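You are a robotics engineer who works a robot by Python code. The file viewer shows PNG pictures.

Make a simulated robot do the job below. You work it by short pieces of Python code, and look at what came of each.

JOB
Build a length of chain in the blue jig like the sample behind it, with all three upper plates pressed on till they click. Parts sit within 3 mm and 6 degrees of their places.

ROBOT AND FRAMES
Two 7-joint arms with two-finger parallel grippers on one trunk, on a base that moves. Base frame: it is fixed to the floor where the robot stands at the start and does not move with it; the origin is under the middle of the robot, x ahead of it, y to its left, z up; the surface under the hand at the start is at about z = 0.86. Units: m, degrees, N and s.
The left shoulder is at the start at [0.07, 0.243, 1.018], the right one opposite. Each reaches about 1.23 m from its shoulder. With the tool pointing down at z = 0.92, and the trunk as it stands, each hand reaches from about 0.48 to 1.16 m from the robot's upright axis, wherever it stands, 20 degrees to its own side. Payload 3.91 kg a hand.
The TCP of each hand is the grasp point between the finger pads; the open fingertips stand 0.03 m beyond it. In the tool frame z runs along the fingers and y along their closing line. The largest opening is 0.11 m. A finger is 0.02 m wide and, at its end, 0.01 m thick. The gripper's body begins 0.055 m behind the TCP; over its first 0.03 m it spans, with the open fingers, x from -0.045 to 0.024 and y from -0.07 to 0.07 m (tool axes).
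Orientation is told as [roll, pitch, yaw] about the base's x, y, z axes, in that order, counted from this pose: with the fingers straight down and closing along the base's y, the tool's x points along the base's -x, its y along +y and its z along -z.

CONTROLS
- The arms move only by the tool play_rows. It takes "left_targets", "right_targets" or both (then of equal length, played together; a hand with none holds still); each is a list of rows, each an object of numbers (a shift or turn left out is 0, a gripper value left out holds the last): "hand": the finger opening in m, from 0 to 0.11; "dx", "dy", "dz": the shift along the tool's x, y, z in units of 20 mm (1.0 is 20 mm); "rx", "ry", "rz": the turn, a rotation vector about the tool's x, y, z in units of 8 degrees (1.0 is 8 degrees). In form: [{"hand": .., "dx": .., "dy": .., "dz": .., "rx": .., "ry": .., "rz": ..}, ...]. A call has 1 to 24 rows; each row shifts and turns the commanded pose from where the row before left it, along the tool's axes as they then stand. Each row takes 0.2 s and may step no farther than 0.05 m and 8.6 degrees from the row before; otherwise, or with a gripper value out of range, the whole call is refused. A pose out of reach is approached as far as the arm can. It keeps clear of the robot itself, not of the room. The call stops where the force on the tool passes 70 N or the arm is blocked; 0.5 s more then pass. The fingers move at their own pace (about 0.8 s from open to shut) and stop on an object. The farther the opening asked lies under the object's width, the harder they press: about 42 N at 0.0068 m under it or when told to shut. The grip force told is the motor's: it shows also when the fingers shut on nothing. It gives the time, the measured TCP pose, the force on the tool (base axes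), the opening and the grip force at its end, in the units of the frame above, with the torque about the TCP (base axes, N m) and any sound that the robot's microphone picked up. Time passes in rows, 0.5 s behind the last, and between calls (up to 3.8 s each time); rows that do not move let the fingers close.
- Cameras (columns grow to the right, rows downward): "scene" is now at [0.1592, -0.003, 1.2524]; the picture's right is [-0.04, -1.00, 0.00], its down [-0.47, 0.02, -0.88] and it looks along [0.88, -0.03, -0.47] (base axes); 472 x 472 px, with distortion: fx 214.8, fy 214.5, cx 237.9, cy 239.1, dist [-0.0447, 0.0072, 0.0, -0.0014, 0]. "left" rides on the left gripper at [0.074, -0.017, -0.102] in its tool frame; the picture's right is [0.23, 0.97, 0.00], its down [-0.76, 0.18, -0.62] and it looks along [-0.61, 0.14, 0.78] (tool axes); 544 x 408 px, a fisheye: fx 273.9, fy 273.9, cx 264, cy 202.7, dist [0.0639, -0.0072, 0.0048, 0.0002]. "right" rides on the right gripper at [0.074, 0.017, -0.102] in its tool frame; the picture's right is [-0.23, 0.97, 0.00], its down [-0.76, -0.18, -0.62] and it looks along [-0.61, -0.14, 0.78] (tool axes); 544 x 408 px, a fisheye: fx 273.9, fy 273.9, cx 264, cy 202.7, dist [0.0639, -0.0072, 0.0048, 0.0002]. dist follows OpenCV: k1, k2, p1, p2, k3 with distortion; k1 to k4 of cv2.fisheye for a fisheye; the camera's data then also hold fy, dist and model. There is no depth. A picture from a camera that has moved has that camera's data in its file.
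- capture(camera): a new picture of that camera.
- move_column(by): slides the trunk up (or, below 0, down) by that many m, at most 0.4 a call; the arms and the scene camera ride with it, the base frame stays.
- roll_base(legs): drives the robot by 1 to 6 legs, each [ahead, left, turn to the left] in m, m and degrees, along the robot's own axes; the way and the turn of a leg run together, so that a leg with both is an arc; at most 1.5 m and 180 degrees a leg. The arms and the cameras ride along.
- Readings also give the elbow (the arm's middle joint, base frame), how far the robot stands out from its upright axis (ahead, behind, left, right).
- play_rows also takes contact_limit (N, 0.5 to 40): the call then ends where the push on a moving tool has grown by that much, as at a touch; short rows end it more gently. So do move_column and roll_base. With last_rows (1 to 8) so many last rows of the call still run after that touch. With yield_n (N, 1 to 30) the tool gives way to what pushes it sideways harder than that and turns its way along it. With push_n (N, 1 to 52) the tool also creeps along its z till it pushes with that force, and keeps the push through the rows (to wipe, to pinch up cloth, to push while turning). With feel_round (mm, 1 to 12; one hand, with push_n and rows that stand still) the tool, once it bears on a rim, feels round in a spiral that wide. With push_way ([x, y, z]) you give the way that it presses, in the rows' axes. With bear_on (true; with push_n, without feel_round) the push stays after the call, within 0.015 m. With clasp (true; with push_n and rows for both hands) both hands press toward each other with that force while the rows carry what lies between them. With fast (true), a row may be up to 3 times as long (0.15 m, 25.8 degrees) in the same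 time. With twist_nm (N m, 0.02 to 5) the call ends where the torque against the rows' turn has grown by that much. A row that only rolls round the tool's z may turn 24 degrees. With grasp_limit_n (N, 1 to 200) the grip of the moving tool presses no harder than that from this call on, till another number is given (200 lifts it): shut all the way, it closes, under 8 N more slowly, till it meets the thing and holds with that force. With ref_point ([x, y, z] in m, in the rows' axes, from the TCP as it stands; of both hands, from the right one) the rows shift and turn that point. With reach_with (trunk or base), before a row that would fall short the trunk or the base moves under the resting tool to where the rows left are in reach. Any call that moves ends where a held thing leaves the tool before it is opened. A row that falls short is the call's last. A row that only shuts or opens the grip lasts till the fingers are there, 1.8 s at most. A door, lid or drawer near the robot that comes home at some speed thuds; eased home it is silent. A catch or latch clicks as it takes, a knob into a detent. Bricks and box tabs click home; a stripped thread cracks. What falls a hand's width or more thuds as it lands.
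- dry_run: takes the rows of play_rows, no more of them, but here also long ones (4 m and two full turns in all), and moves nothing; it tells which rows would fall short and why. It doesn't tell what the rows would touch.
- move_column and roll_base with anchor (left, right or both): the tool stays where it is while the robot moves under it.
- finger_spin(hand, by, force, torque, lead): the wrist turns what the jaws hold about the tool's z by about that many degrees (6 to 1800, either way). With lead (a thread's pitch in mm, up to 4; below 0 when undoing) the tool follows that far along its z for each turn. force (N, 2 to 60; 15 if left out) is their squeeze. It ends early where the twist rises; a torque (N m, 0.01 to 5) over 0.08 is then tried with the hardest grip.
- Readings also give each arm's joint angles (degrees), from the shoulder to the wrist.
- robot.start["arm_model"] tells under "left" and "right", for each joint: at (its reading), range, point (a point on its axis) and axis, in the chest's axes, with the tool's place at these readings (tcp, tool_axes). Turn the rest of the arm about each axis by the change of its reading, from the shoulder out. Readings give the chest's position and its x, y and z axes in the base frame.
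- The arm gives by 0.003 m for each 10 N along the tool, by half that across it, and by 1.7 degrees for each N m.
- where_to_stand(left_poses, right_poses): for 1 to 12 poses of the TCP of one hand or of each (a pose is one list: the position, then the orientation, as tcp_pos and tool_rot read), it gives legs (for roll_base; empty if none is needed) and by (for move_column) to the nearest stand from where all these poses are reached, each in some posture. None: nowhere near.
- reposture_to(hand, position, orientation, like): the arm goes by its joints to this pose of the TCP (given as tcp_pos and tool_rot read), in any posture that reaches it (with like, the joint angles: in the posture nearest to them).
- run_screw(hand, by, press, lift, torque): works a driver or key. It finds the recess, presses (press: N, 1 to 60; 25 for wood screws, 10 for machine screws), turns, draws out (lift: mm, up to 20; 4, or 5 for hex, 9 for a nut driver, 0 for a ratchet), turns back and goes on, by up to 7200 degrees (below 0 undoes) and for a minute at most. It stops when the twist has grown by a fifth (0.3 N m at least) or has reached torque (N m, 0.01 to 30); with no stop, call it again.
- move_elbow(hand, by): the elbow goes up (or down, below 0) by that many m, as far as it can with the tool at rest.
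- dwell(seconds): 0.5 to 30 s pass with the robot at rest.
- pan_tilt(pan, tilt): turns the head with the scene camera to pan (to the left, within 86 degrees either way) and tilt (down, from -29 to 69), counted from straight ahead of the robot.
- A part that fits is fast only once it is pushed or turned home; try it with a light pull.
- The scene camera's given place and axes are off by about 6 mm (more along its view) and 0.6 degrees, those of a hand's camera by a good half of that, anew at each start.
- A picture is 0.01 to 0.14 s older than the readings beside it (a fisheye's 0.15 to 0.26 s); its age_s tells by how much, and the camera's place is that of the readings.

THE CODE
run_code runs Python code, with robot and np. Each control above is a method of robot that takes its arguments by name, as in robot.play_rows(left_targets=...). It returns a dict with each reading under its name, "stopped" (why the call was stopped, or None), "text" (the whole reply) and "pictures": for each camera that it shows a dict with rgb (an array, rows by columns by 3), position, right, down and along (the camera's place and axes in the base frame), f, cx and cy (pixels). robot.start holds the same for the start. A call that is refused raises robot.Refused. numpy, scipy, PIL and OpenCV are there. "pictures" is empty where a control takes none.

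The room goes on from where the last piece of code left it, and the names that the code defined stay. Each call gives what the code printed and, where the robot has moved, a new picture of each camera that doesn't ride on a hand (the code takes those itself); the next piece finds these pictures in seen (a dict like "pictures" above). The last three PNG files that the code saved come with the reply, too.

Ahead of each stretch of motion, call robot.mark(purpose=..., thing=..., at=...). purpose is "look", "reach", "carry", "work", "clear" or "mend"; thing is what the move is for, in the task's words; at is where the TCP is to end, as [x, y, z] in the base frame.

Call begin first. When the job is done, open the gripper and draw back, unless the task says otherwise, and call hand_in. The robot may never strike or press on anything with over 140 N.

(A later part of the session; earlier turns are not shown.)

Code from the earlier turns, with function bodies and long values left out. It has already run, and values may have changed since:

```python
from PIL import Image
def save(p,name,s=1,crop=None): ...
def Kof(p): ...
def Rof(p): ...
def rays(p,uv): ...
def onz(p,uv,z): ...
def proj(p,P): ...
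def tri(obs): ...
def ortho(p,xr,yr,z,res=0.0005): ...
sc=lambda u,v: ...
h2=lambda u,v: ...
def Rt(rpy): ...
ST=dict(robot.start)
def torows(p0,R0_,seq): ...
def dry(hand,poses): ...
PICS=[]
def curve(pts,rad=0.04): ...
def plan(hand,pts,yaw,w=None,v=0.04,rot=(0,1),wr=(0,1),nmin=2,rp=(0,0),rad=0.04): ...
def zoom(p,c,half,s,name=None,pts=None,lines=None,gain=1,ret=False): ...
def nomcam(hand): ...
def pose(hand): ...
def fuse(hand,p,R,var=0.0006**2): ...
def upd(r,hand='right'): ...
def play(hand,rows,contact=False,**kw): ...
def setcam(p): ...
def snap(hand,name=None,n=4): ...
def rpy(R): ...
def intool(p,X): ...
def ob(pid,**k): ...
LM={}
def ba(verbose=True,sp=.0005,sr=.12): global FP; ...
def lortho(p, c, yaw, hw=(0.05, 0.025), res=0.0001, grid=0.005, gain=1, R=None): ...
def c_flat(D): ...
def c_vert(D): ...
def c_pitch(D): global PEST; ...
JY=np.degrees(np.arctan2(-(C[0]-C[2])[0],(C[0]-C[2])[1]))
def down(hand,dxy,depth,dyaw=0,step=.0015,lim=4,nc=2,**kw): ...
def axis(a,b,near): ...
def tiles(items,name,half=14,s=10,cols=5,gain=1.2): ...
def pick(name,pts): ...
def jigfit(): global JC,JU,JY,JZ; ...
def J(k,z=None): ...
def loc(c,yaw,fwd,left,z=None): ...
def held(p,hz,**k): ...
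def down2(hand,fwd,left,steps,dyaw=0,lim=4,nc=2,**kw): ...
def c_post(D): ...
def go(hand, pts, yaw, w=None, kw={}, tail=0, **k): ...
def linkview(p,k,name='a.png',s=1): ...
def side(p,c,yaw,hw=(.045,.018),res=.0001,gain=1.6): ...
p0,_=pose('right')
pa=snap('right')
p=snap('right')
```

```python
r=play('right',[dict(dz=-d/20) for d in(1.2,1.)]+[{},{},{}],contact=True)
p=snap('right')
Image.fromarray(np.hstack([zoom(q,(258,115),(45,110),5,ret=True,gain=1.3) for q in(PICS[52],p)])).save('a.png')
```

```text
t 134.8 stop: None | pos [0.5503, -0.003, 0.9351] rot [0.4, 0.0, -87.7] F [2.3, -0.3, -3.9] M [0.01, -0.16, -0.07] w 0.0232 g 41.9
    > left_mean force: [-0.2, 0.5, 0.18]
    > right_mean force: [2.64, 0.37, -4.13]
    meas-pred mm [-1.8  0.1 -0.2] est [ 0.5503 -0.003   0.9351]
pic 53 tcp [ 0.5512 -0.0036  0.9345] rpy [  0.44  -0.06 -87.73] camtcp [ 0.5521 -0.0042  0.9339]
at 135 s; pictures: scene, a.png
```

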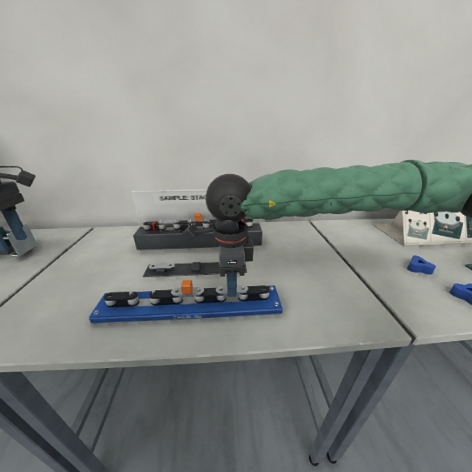

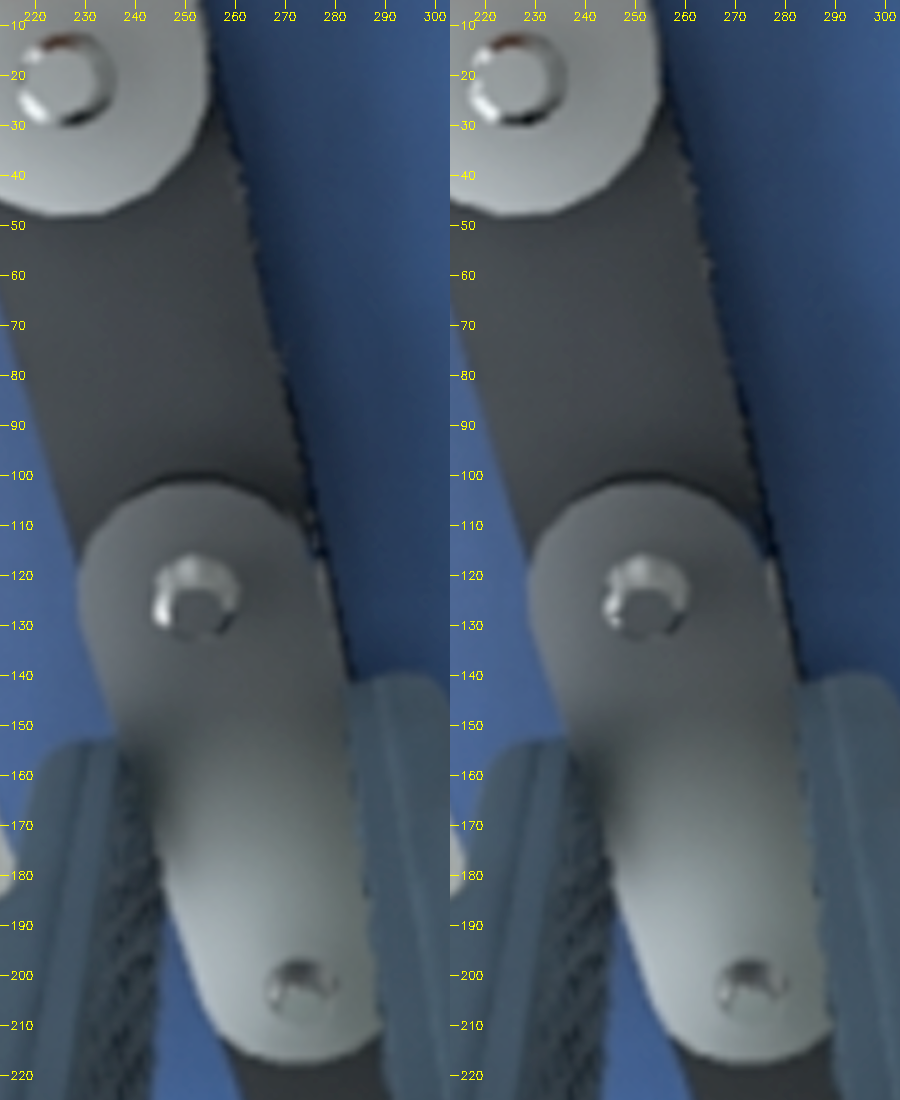

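```python
r=play('right',[dict(dz=1.3/20),dict(dz=1.1/20)],contact=True)
p0,_=pose('right')
robot.mark(purpose='clear',thing='upper plate',at=[p0[0],p0[1],.97])
r=play('right',[dict(hand=.034)])
cU1,yU1,_=axis(LM['u1r'],LM['u1l'],0)
robot.mark(purpose='reach',thing='upper plate',at=[cU1[0],cU1[1],.904])
r=go('right',[(p0[0],p0[1],.978),(cU1[0],cU1[1],.96),(cU1[0],cU1[1],.911)],yU1-90,rad=.02,tail=4)
p=snap('right','r.png')
Image.fromarray(held(p,p['tcp'][2]-cU1[2],gain=1.2)).save('b.png')
```

```text
t 135.4 stop: None | pos [0.5505, -0.003, 0.9346] rot [0.2, 0.0, -87.6] F [1.1, 0.6, -0.4] M [0.04, -0.02, -0.03] w 0.0232 g 42.3
    meas-pred mm [-0.7  0.6  2.5] est [ 0.5505 -0.003   0.9346]
t 136.2 stop: None | pos [0.5508, -0.0023, 0.9336] rot [0.2, -0.1, -87.6] F [0.9, 0.1, -0.5] M [0.0, -0.04, 0.02] w 0.0338 g 0.0
    > left_mean force: [0.03, 0.29, -0.06]
    > right_mean force: [0.46, -0.07, 0.16]
    meas-pred mm [ 0.3  0.7 -1. ] est [ 0.5507 -0.0026  0.9341]
t 139.5 stop: None | pos [0.6944, 0.2032, 0.9093] rot [-0.3, 0.3, -87.7] F [0.6, -0.4, 0.7] M [-0.01, 0.01, 0.01] w 0.0338 g 0.0
    meas-pred mm [-0.3  0.7 -1.7] est [0.6945 0.2029 0.91  ]
pic 54 tcp [0.6951 0.2027 0.9096] rpy [ -0.19   0.14 -87.69] camtcp [0.6961 0.2024 0.909 ]
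at 140 s; pictures: scene, r.png, b.png
```

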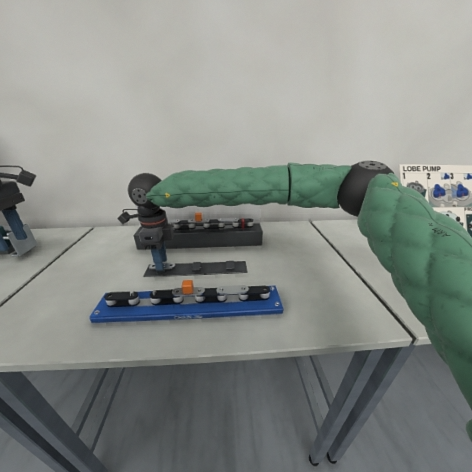

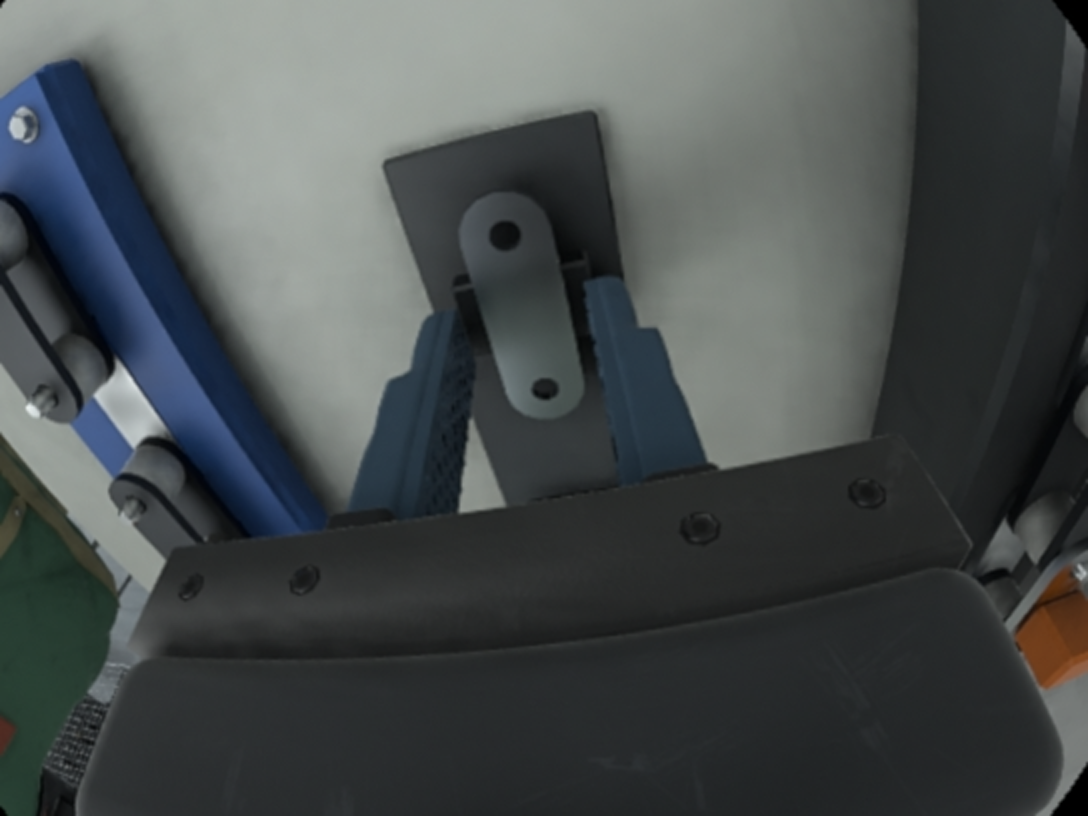

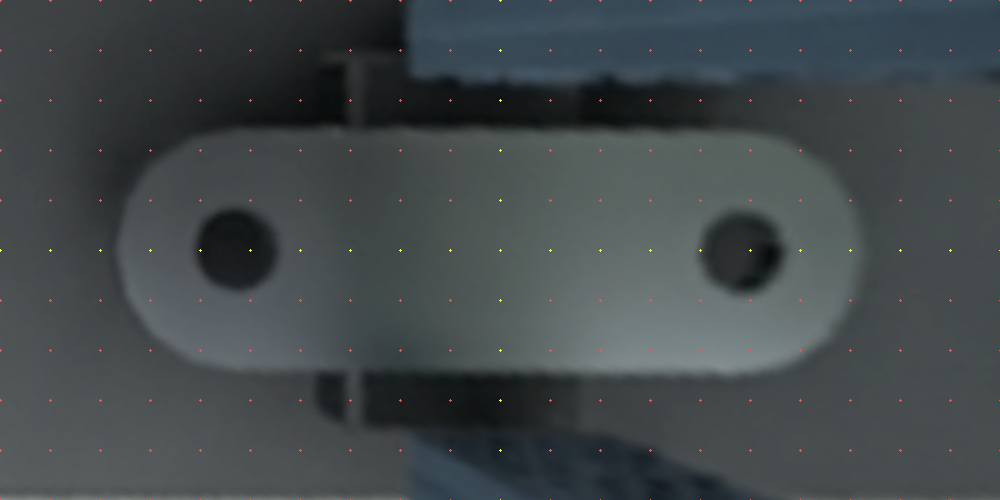

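```python
r=down2('right',0,.7,[1.5,2,1.5,1.,.8,.8,.8,.8,.8],dyaw=-.1,lim=3)
assert r['stopped']
r=play('right',[dict(dz=-.35/20),dict(hand=0.)])
p=snap('right'); HZ=.0263
Image.fromarray(held(p,HZ,gain=1.2)).save('b.png')
assert .022<ST['right_grip_width']<.025
t,ty,_=axis(LM['t2'],LM['t1'],0); t[2]=.9465; print(t,ty)
robot.mark(purpose='carry',thing='upper plate',at=[t[0],t[1],.934])
p0,_=pose('right')
r=go('right',[(p0[0],p0[1],.965),(t[0],t[1],.974),t],JY-90+.5,rad=.025,tail=5)
p=snap('right','r.png'); linkview(p,2)
```

```text
t 141.5 stop: stopped in row 7 (right hand): the force on the tool changed by as much as was asked; the commanded pose now lies on the row's line, as far along as the tool got | pos [0.6954, 0.2015, 0.9043] rot [-0.3, 0.3, -87.7] F [0.5, 0.2, -0.3] M [0.0, 0.01, -0.01] w 0.0338 g 0.0
    > stopped in row 7 (right hand): the force on the tool changed by as much as was asked; the commanded pose now lies on the row's line, as far along as the tool got
    meas-pred mm [ 0.4 -1.9  4.7] est [0.6954 0.2015 0.9043]
t 142.1 stop: None | pos [0.6955, 0.2015, 0.9041] rot [-0.3, 0.3, -87.7] F [0.9, -0.4, 0.7] M [-0.02, -0.02, 0.04] w 0.0229 g 42.1
    meas-pred mm [ 0.1  0.  -0.5] est [0.6955 0.2015 0.9044]
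pic 55 tcp [0.6956 0.2021 0.904 ] rpy [ -0.27   0.23 -87.7 ] camtcp [0.6958 0.2031 0.9033]
[0.544  0.1984 0.9465] 2.597782364479599
t 145.0 stop: None | pos [0.5428, 0.2001, 0.9471] rot [0.0, 0.1, -87.5] F [0.3, -0.3, -0.2] M [0.0, -0.01, 0.01] w 0.0229 g 42.7
    meas-pred mm [-1.2  1.7  0.6] est [0.5433 0.1993 0.9468]
pic 56 tcp [0.5438 0.1996 0.9464] rpy [ -0.     0.04 -87.47] camtcp [0.5445 0.2002 0.9457]
at 145 s; pictures: scene, b.png, r.png, a.png
```

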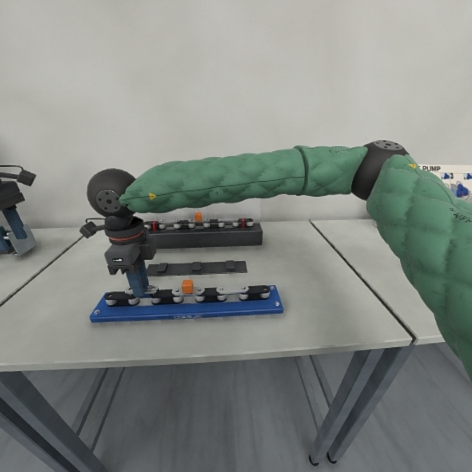

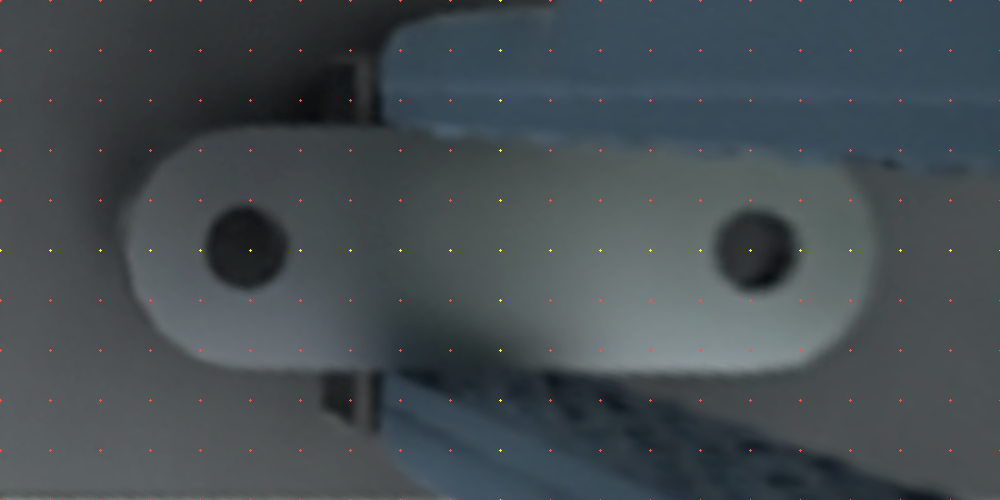

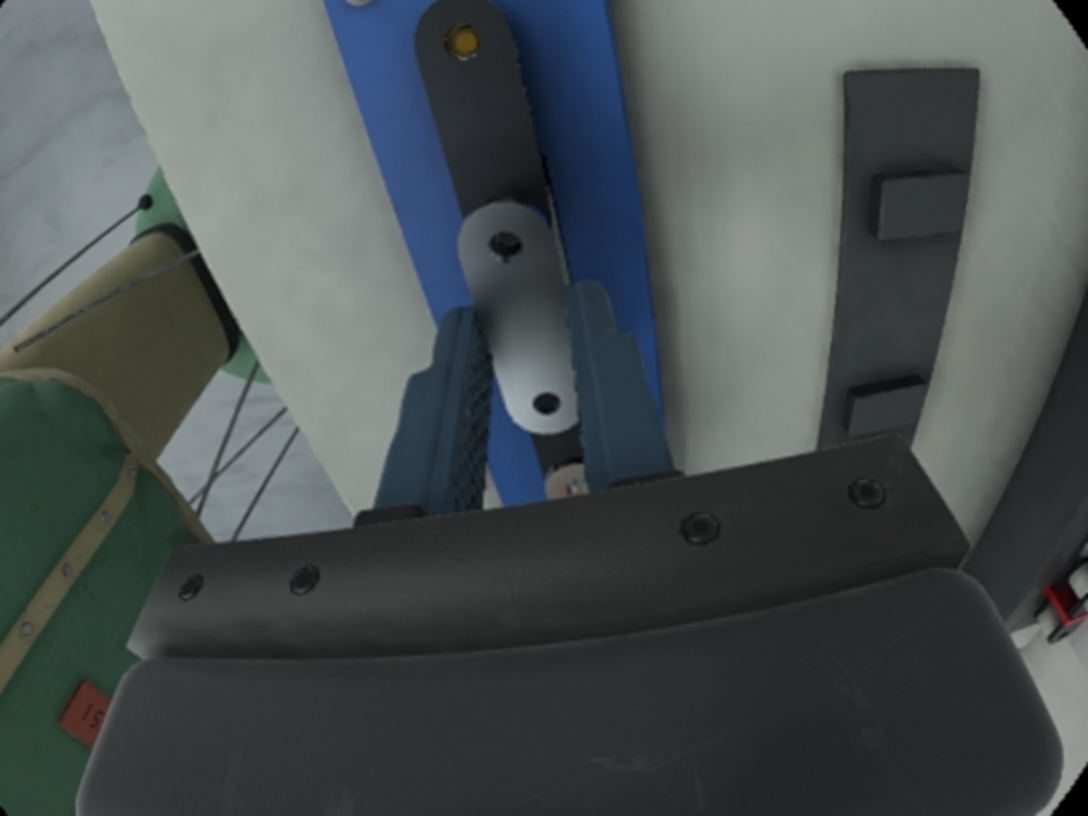

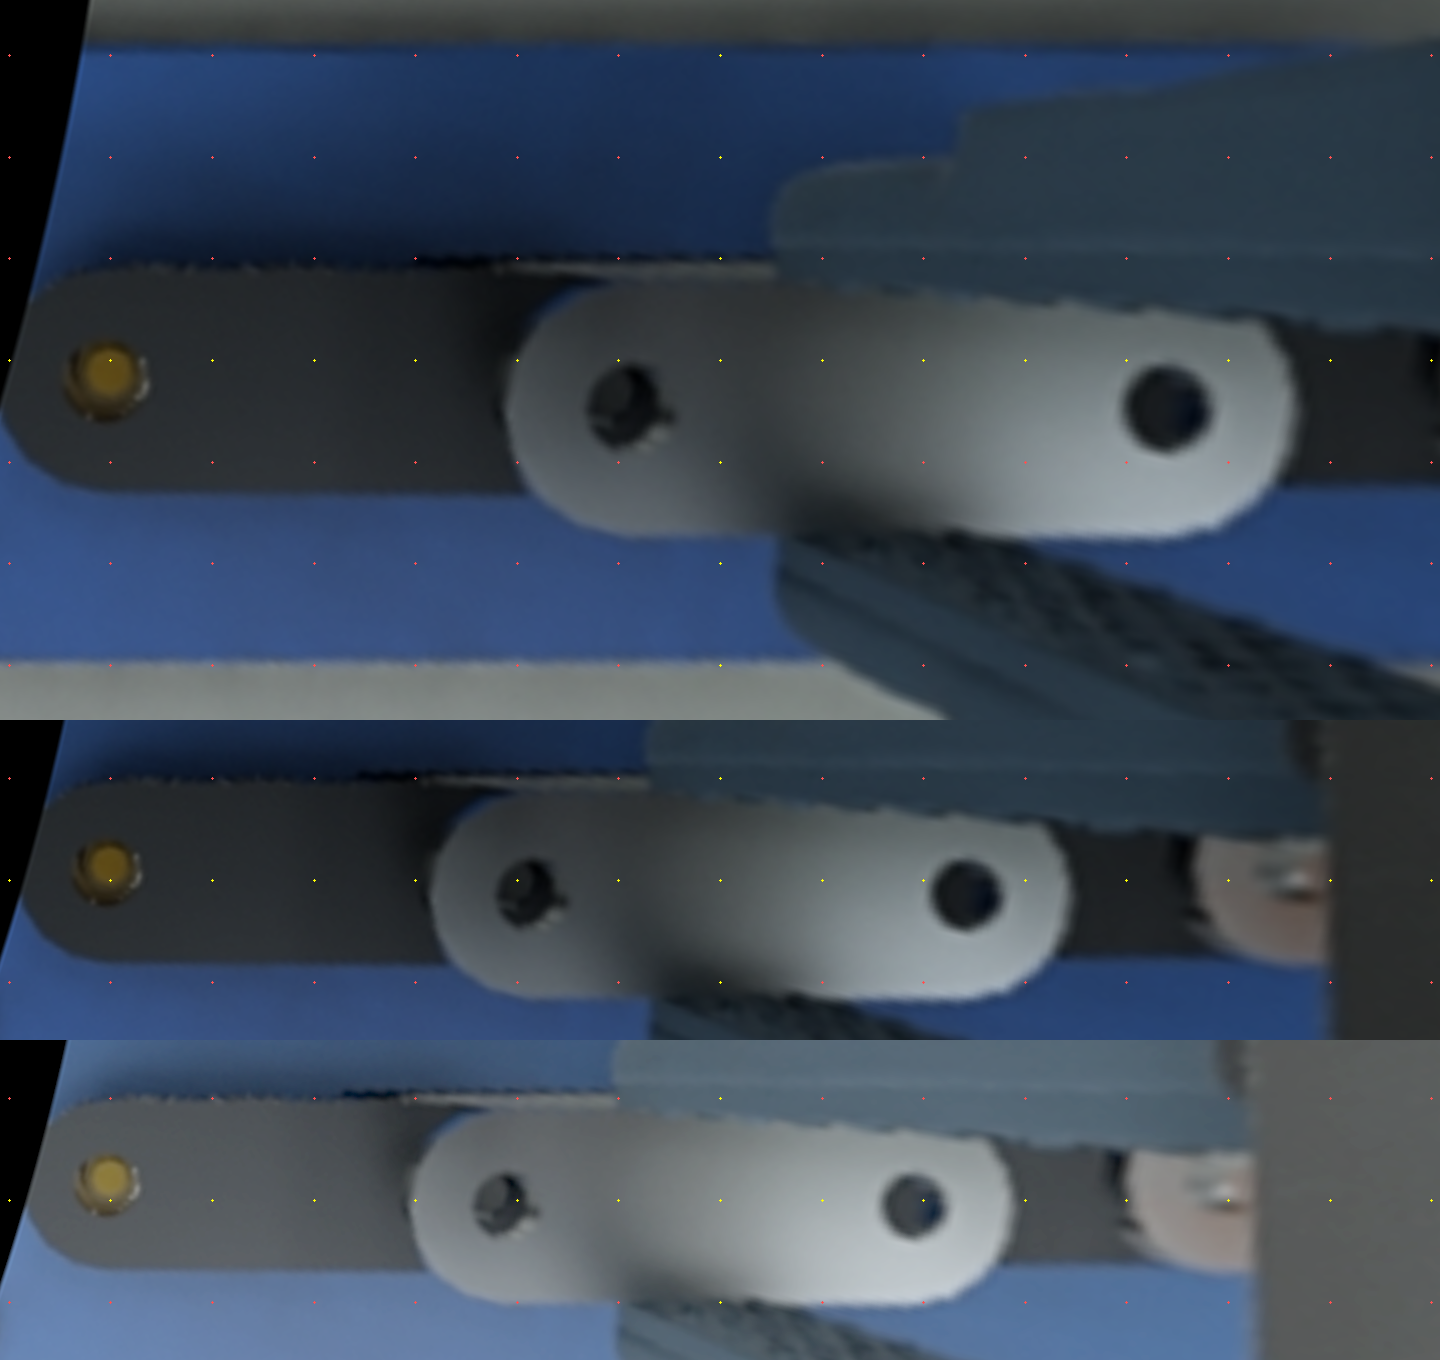

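```python
r=down2('right',.8,-.75,[.7,1,1.2,1,1,1,1,1.5,1.5,1.3,1,1,1,1],dyaw=.55,lim=4)
p=snap('right','r.png'); linkview(p,2)
```

```text
t 148.1 stop: stopped in row 13 (right hand): the force on the tool changed by as much as was asked; the commanded pose now lies on the row's line, as far along as the tool got | pos [0.5445, 0.1975, 0.9363] rot [0.1, 0.1, -86.8] F [0.1, 0.8, 0.9] M [0.05, 0.02, 0.03] w 0.0229 g 42.4
    > stopped in row 13 (right hand): the force on the tool changed by as much as was asked; the commanded pose now lies on the row's line, as far along as the tool got
    meas-pred mm [-0.1 -1.4  5.1] est [0.5445 0.1975 0.9363]
pic 57 tcp [0.5444 0.1981 0.9359] rpy [  0.06   0.02 -86.83] camtcp [0.5442 0.1988 0.9355]
at 148 s; pictures: scene, r.png, a.png
```

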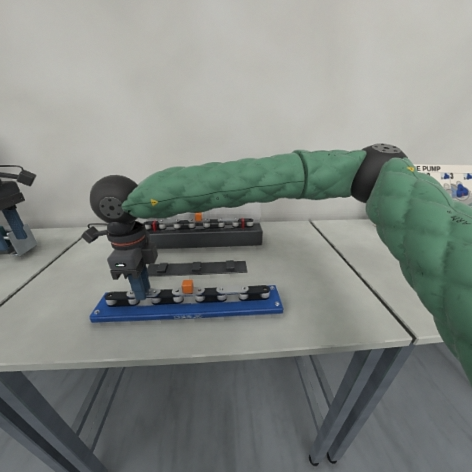

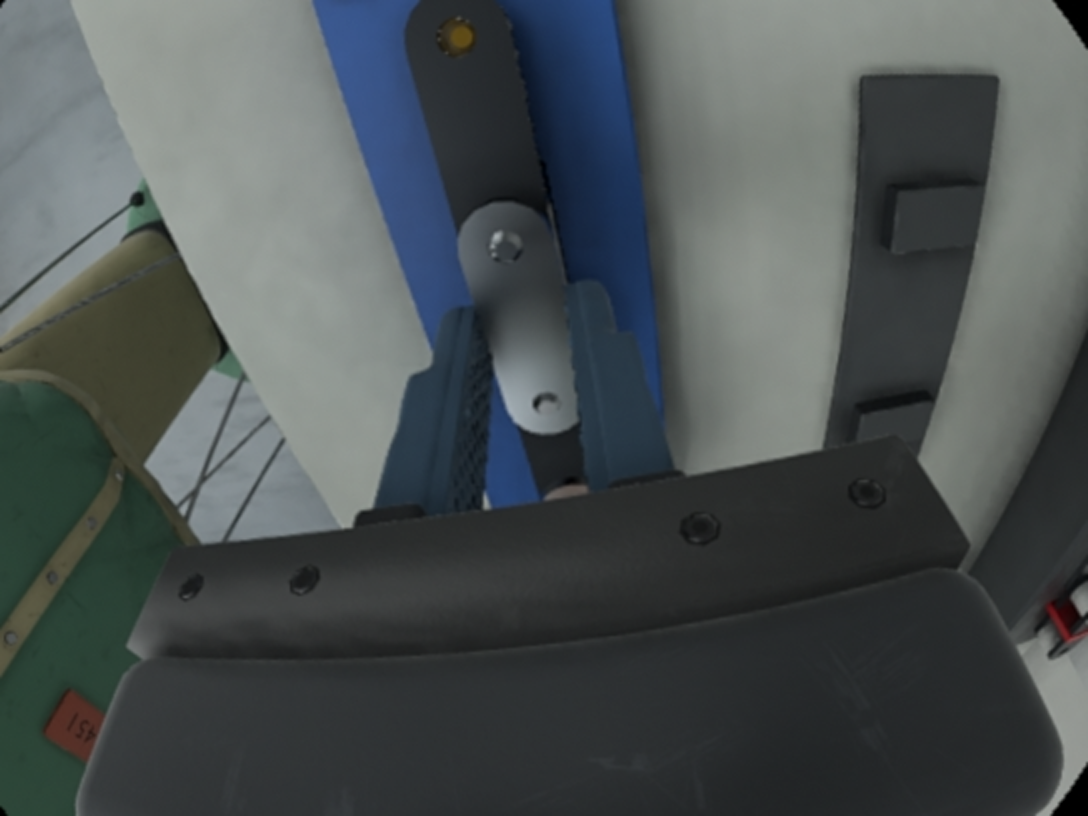

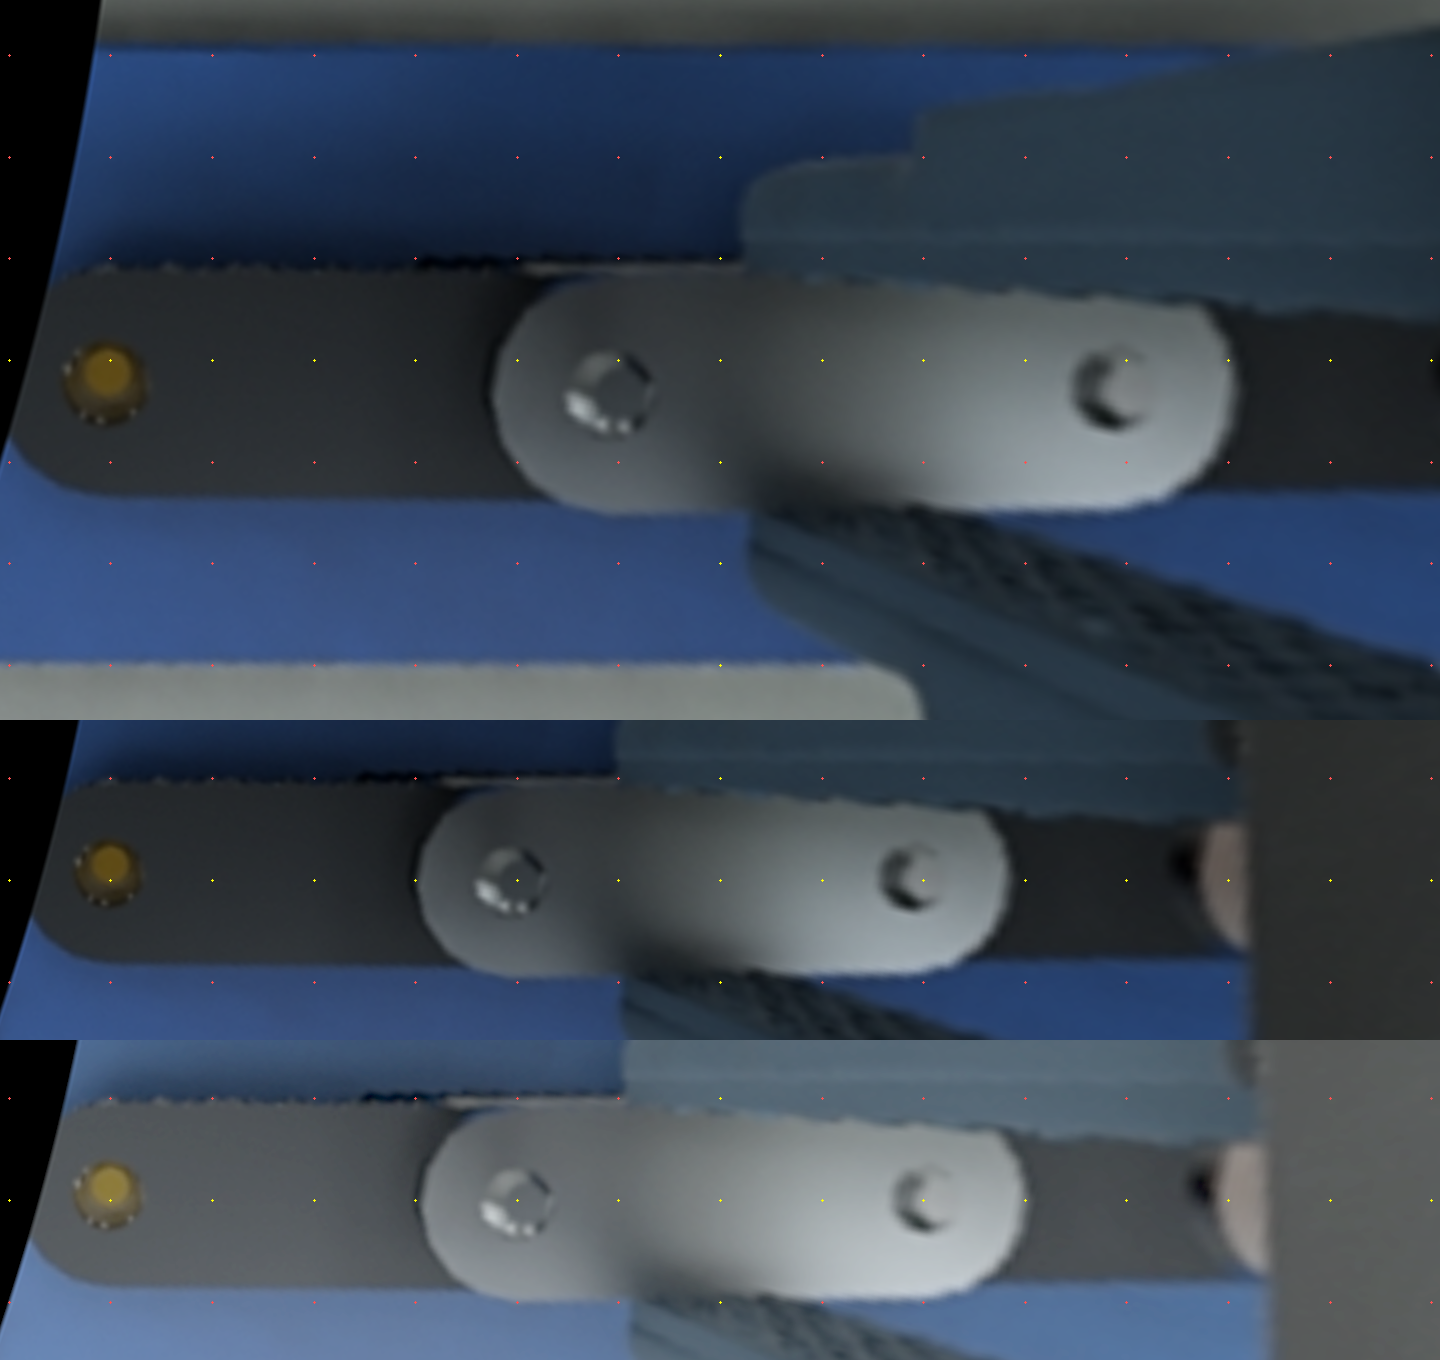

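```python
p0,_=pose('right')
robot.mark(purpose='work',thing='upper plate',at=[p0[0],p0[1],.933])
r=play('right',[{} for i in range(8)],push_n=30)
pa=snap('right')
Image.fromarray(np.hstack([zoom(q,(258,115),(45,110),5,ret=True,gain=1.3) for q in(PICS[57],pa,PICS[52])])).save('a.png')
```

```text
t 149.9 stop: None | pos [0.5452, 0.1987, 0.9329] rot [0.3, 0.1, -86.9] F [-0.8, -1.7, 29.2] M [-0.04, 0.06, -0.05] w 0.0229 g 41.7
    > left_mean force: [0.15, -0.07, -0.16]
    > right_mean force: [0.73, -1.35, 24.11]
    > heard: snap
    meas-pred mm [ 0.8  0.6 -3. ] est [0.5452 0.1987 0.9329]
pic 58 tcp [0.5453 0.1981 0.9325] rpy [  0.33   0.05 -86.85] camtcp [0.5454 0.1974 0.9321]
at 150 s; pictures: scene, a.png
```

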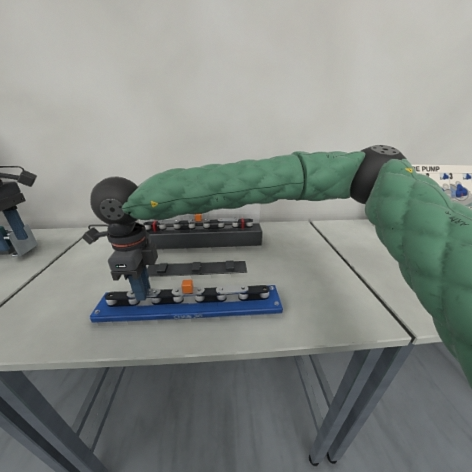

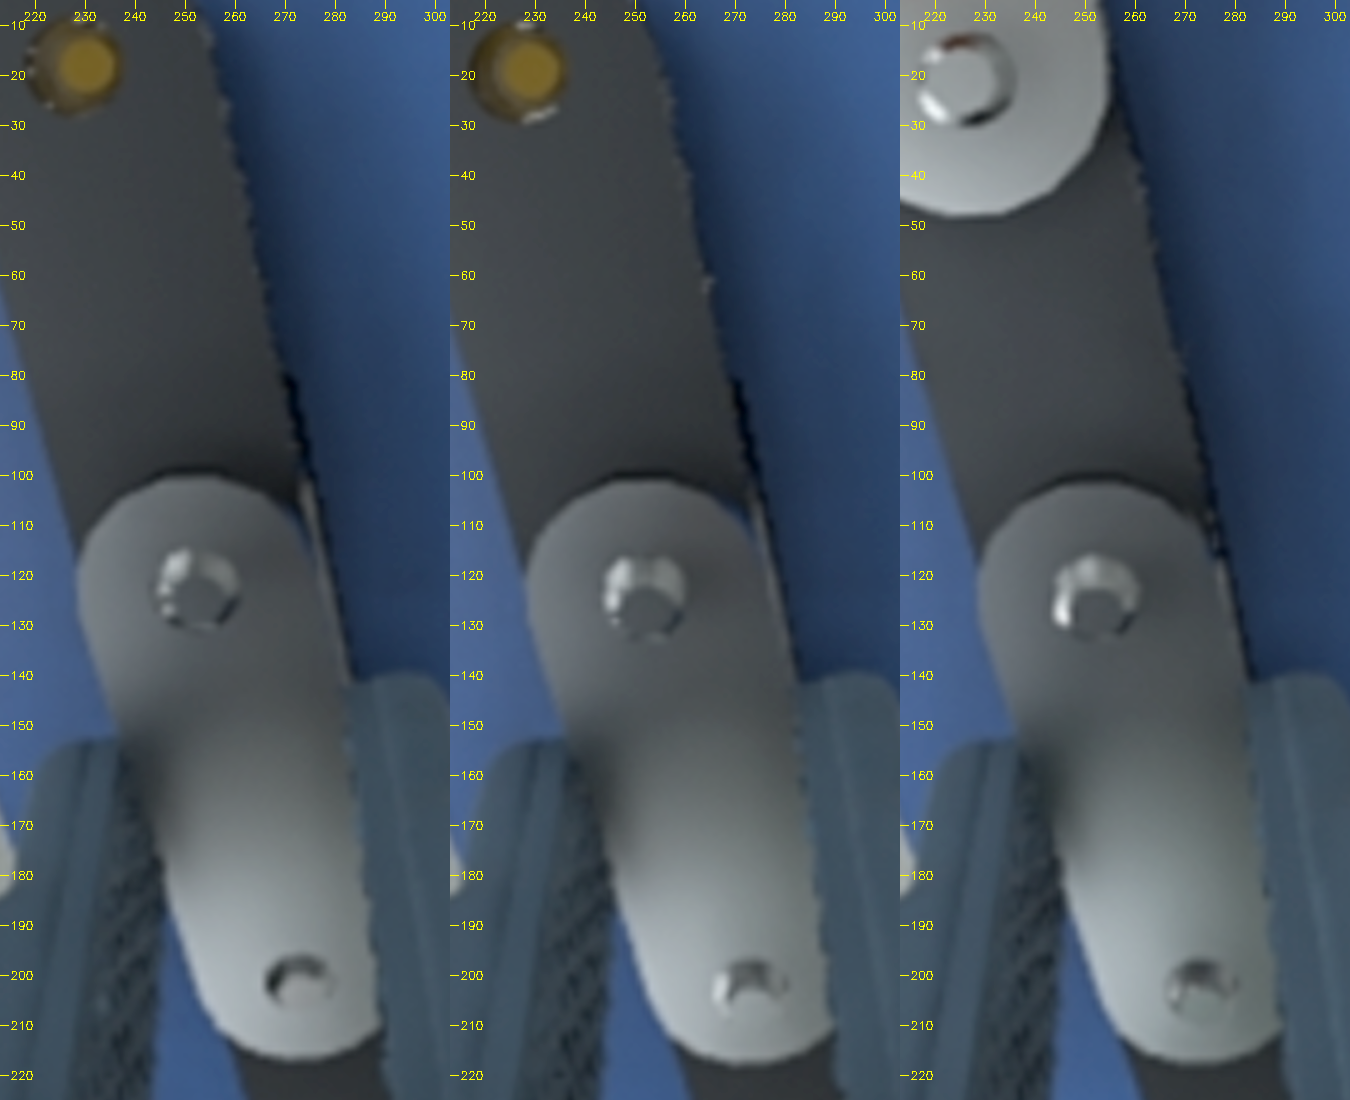

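```python
r=play('right',[dict(dz=-d/20) for d in(3,3.5,3,1.8,1.,.5)]+[{},{},{}],contact=True)
p=snap('right')
Image.fromarray(np.hstack([zoom(q,(258,115),(45,110),5,ret=True,gain=1.3) for q in(pa,p)])).save('a.png')
```

```text
t 151.8 stop: None | pos [0.5438, 0.1988, 0.9347] rot [0.2, 0.1, -86.8] F [1.3, 0.7, -4.0] M [0.05, -0.04, 0.02] w 0.0229 g 42.1
    > left_mean force: [0.18, 0.39, -0.15]
    > right_mean force: [0.62, 0.13, -3.52]
    meas-pred mm [ -1.4   0.8 -10.6] est [0.5438 0.1988 0.9347]
pic 59 tcp [0.5446 0.1984 0.9342] rpy [  0.18   0.04 -86.83] camtcp [0.5455 0.198  0.9337]
at 152 s; pictures: scene, a.png
```

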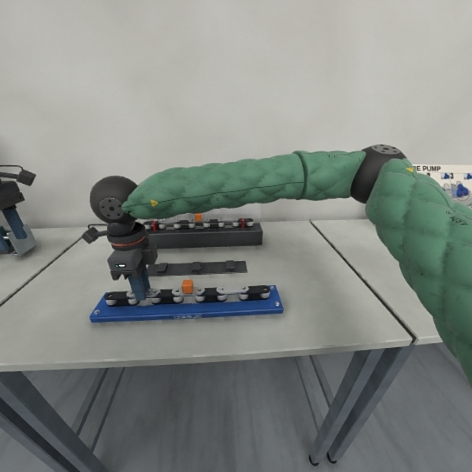

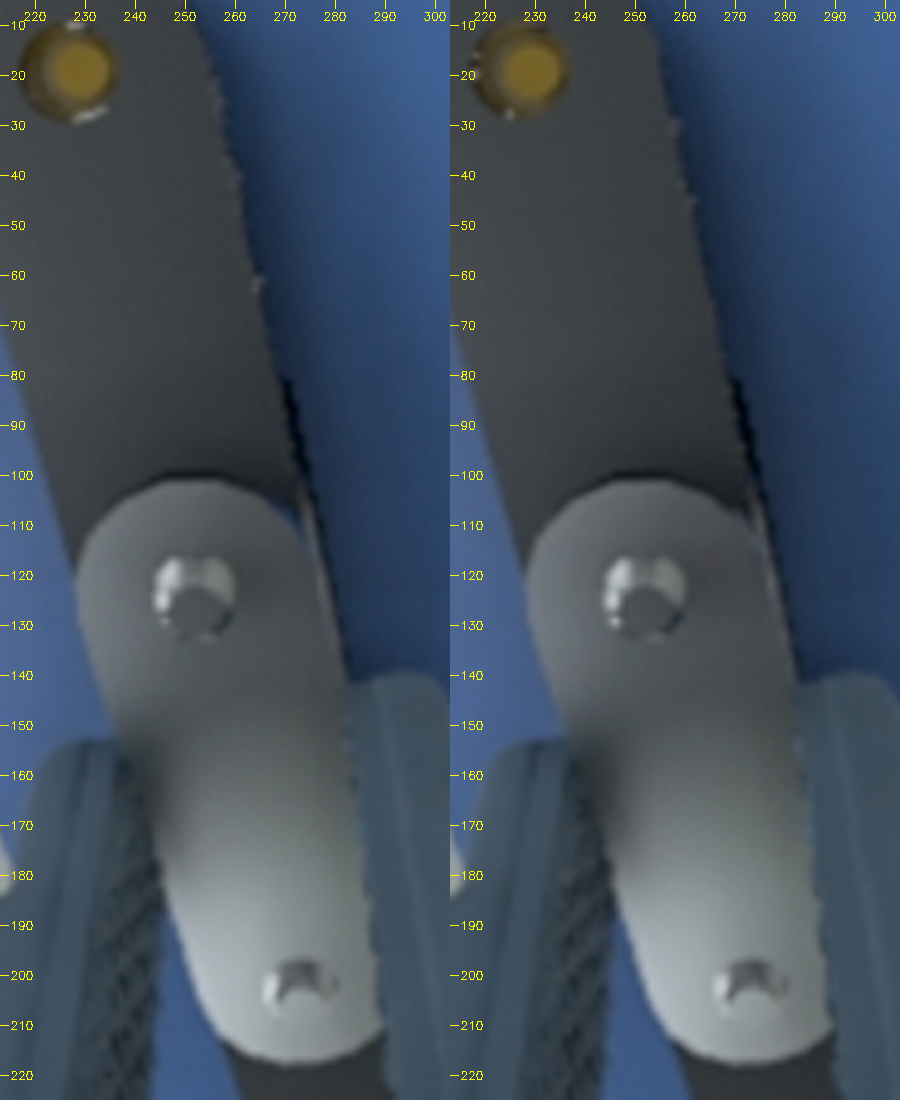

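```python
r=play('right',[dict(dz=1.3/20),dict(dz=1.1/20)],contact=True)
p0,_=pose('right')
robot.mark(purpose='clear',thing='chain',at=[.55,.06,1.06])
r=play('right',[dict(hand=.045)])
r=go('right',[(p0[0],p0[1],1.0),(.55,.06,1.06)],0,w=.11,wr=(.25,1),rot=(.2,1),rad=.03)
p=snap('right','r.png')
S1=snap('scene'); save(S1,'s.png',6,(80,180,300,335))
Image.fromarray(np.vstack([lortho(p,J(0,z),JY,hw=(.225,.045),res=.0003,grid=.0254,gain=1.3) for z in(.9075,.9035,JZ)])).save('a.png')
```

```text
t 152.4 stop: None | pos [0.5446, 0.1985, 0.9329] rot [0.5, 0.1, -87.0] F [3.8, -0.5, 2.7] M [0.05, -0.1, -0.09] w 0.0229 g 42.1
    meas-pred mm [-0.   0.1  1.1] est [0.5446 0.1985 0.9329]
t 153.4 stop: None | pos [0.5445, 0.1986, 0.9326] rot [0.5, 0.0, -87.0] F [-0.7, 0.3, 0.6] M [-0.02, -0.02, -0.04] w 0.0448 g 0.1
    > left_mean force: [-0.11, -0.01, -0.14]
    > right_mean force: [-0.02, 0.01, -0.56]
    meas-pred mm [-0.1  0.1 -0.3] est [0.5445 0.1986 0.9327]
t 156.7 stop: None | pos [0.5499, 0.0601, 1.0607] rot [-0.1, 0.2, 0.2] F [0.1, 0.0, -0.5] M [0.0, -0.01, -0.02] w 0.1096 g 0.1
    meas-pred mm [-0.1  0.1  0.7] est [0.5499 0.0601 1.0604]
pic 60 tcp [0.5506 0.0601 1.0606] rpy [-0.1   0.12  0.11] camtcp [0.5518 0.0601 1.0609]
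at 157 s; pictures: scene, r.png, s.png, a.png
```

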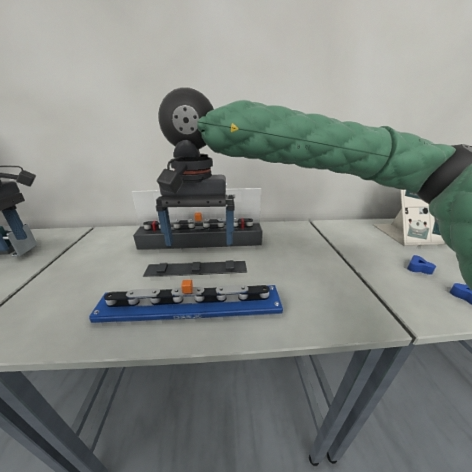

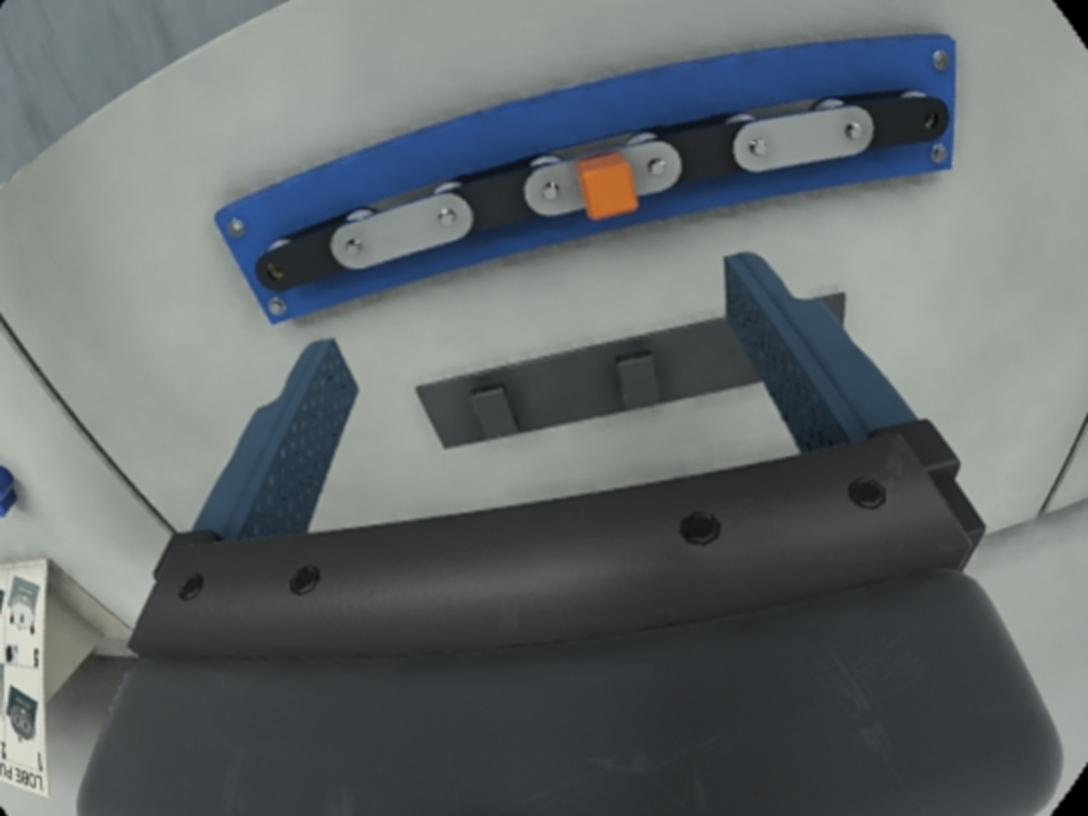

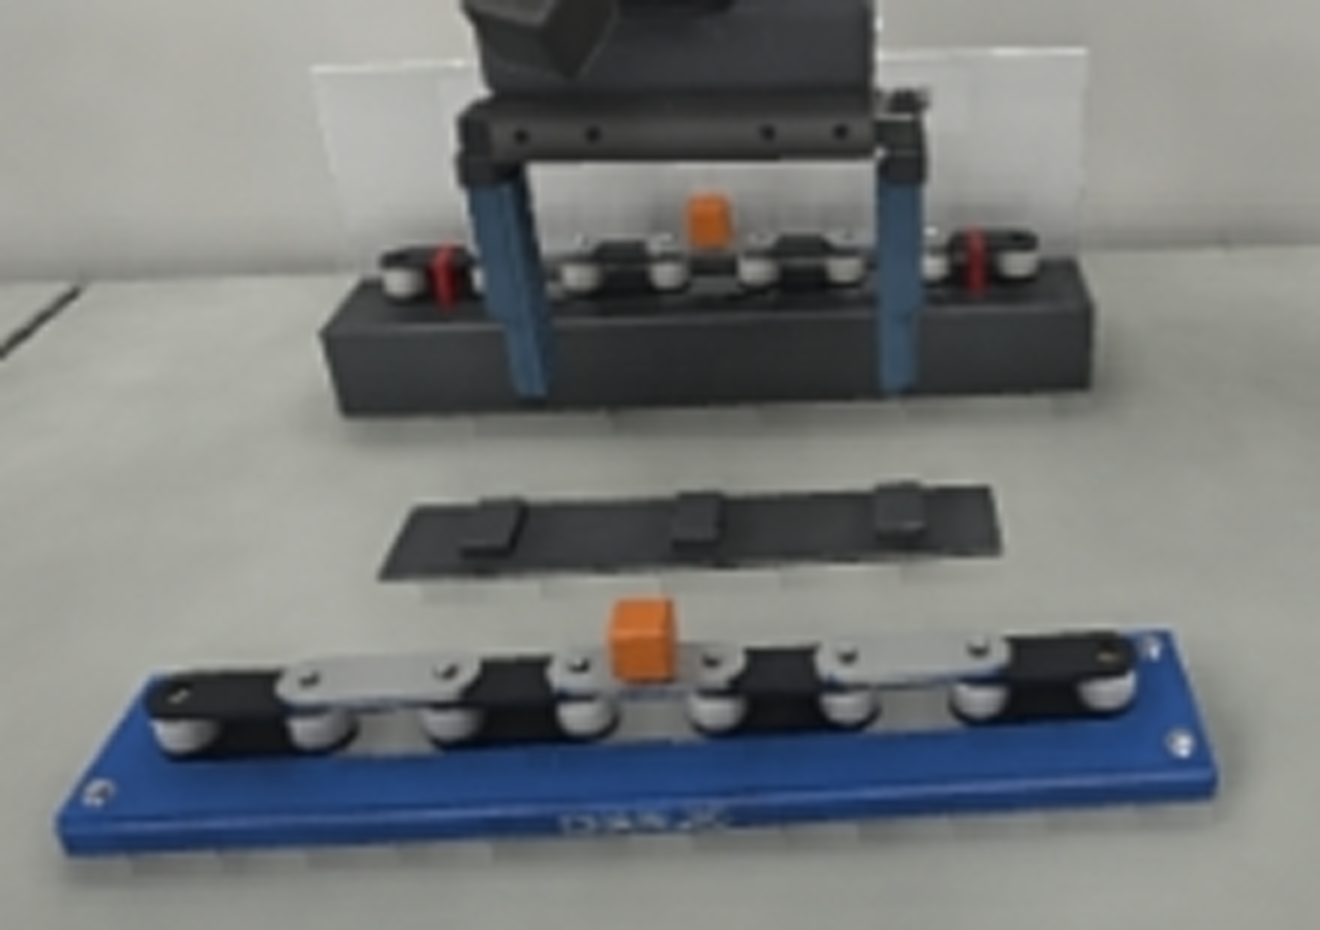

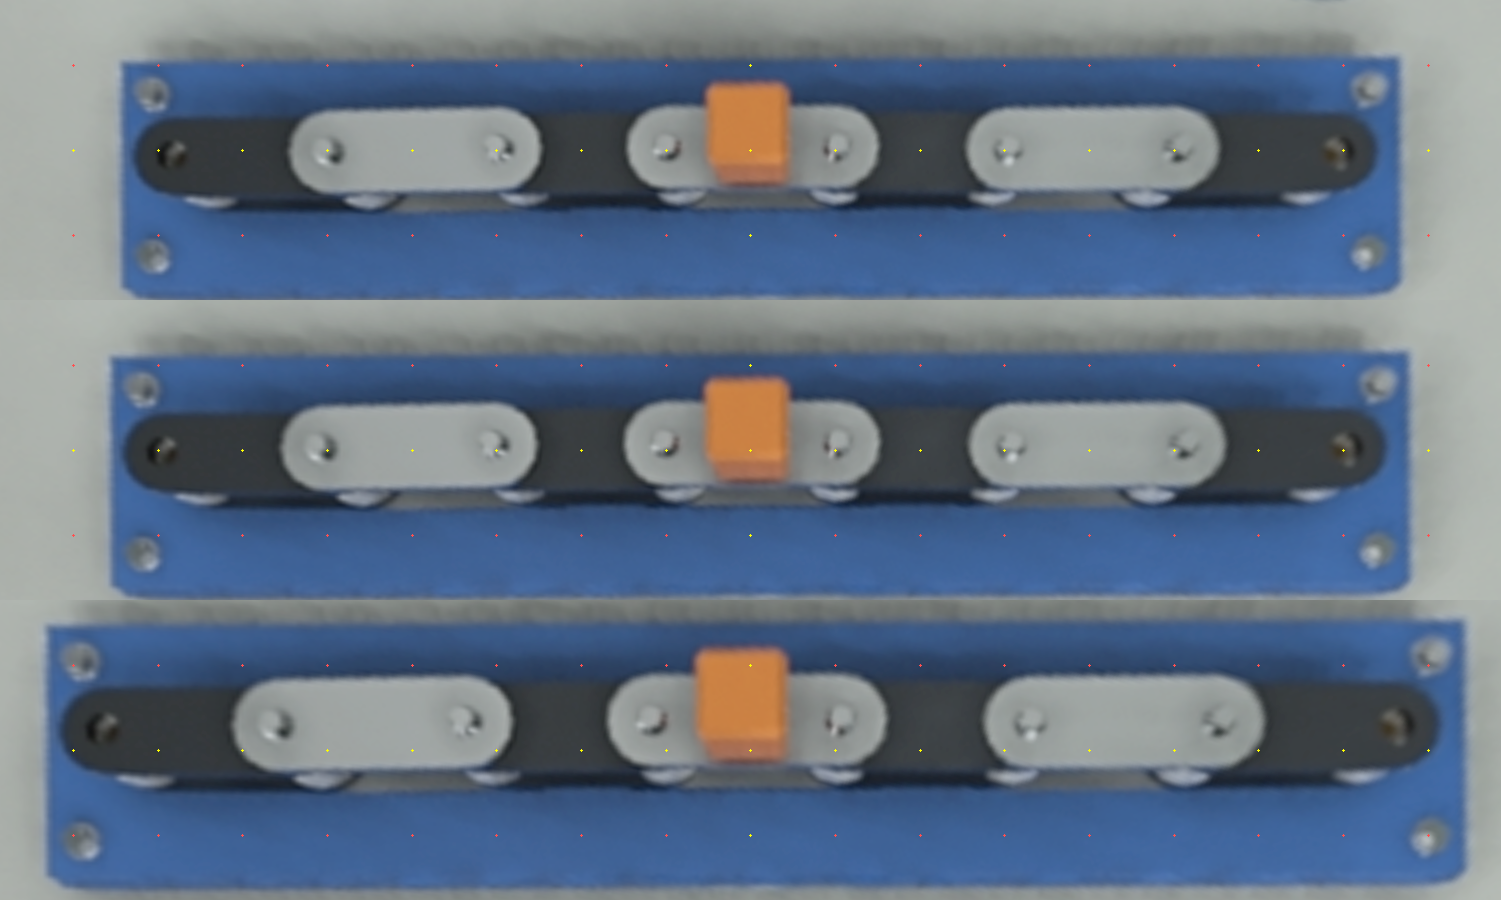

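Request:
hand_in()

```text
Handed in.
```

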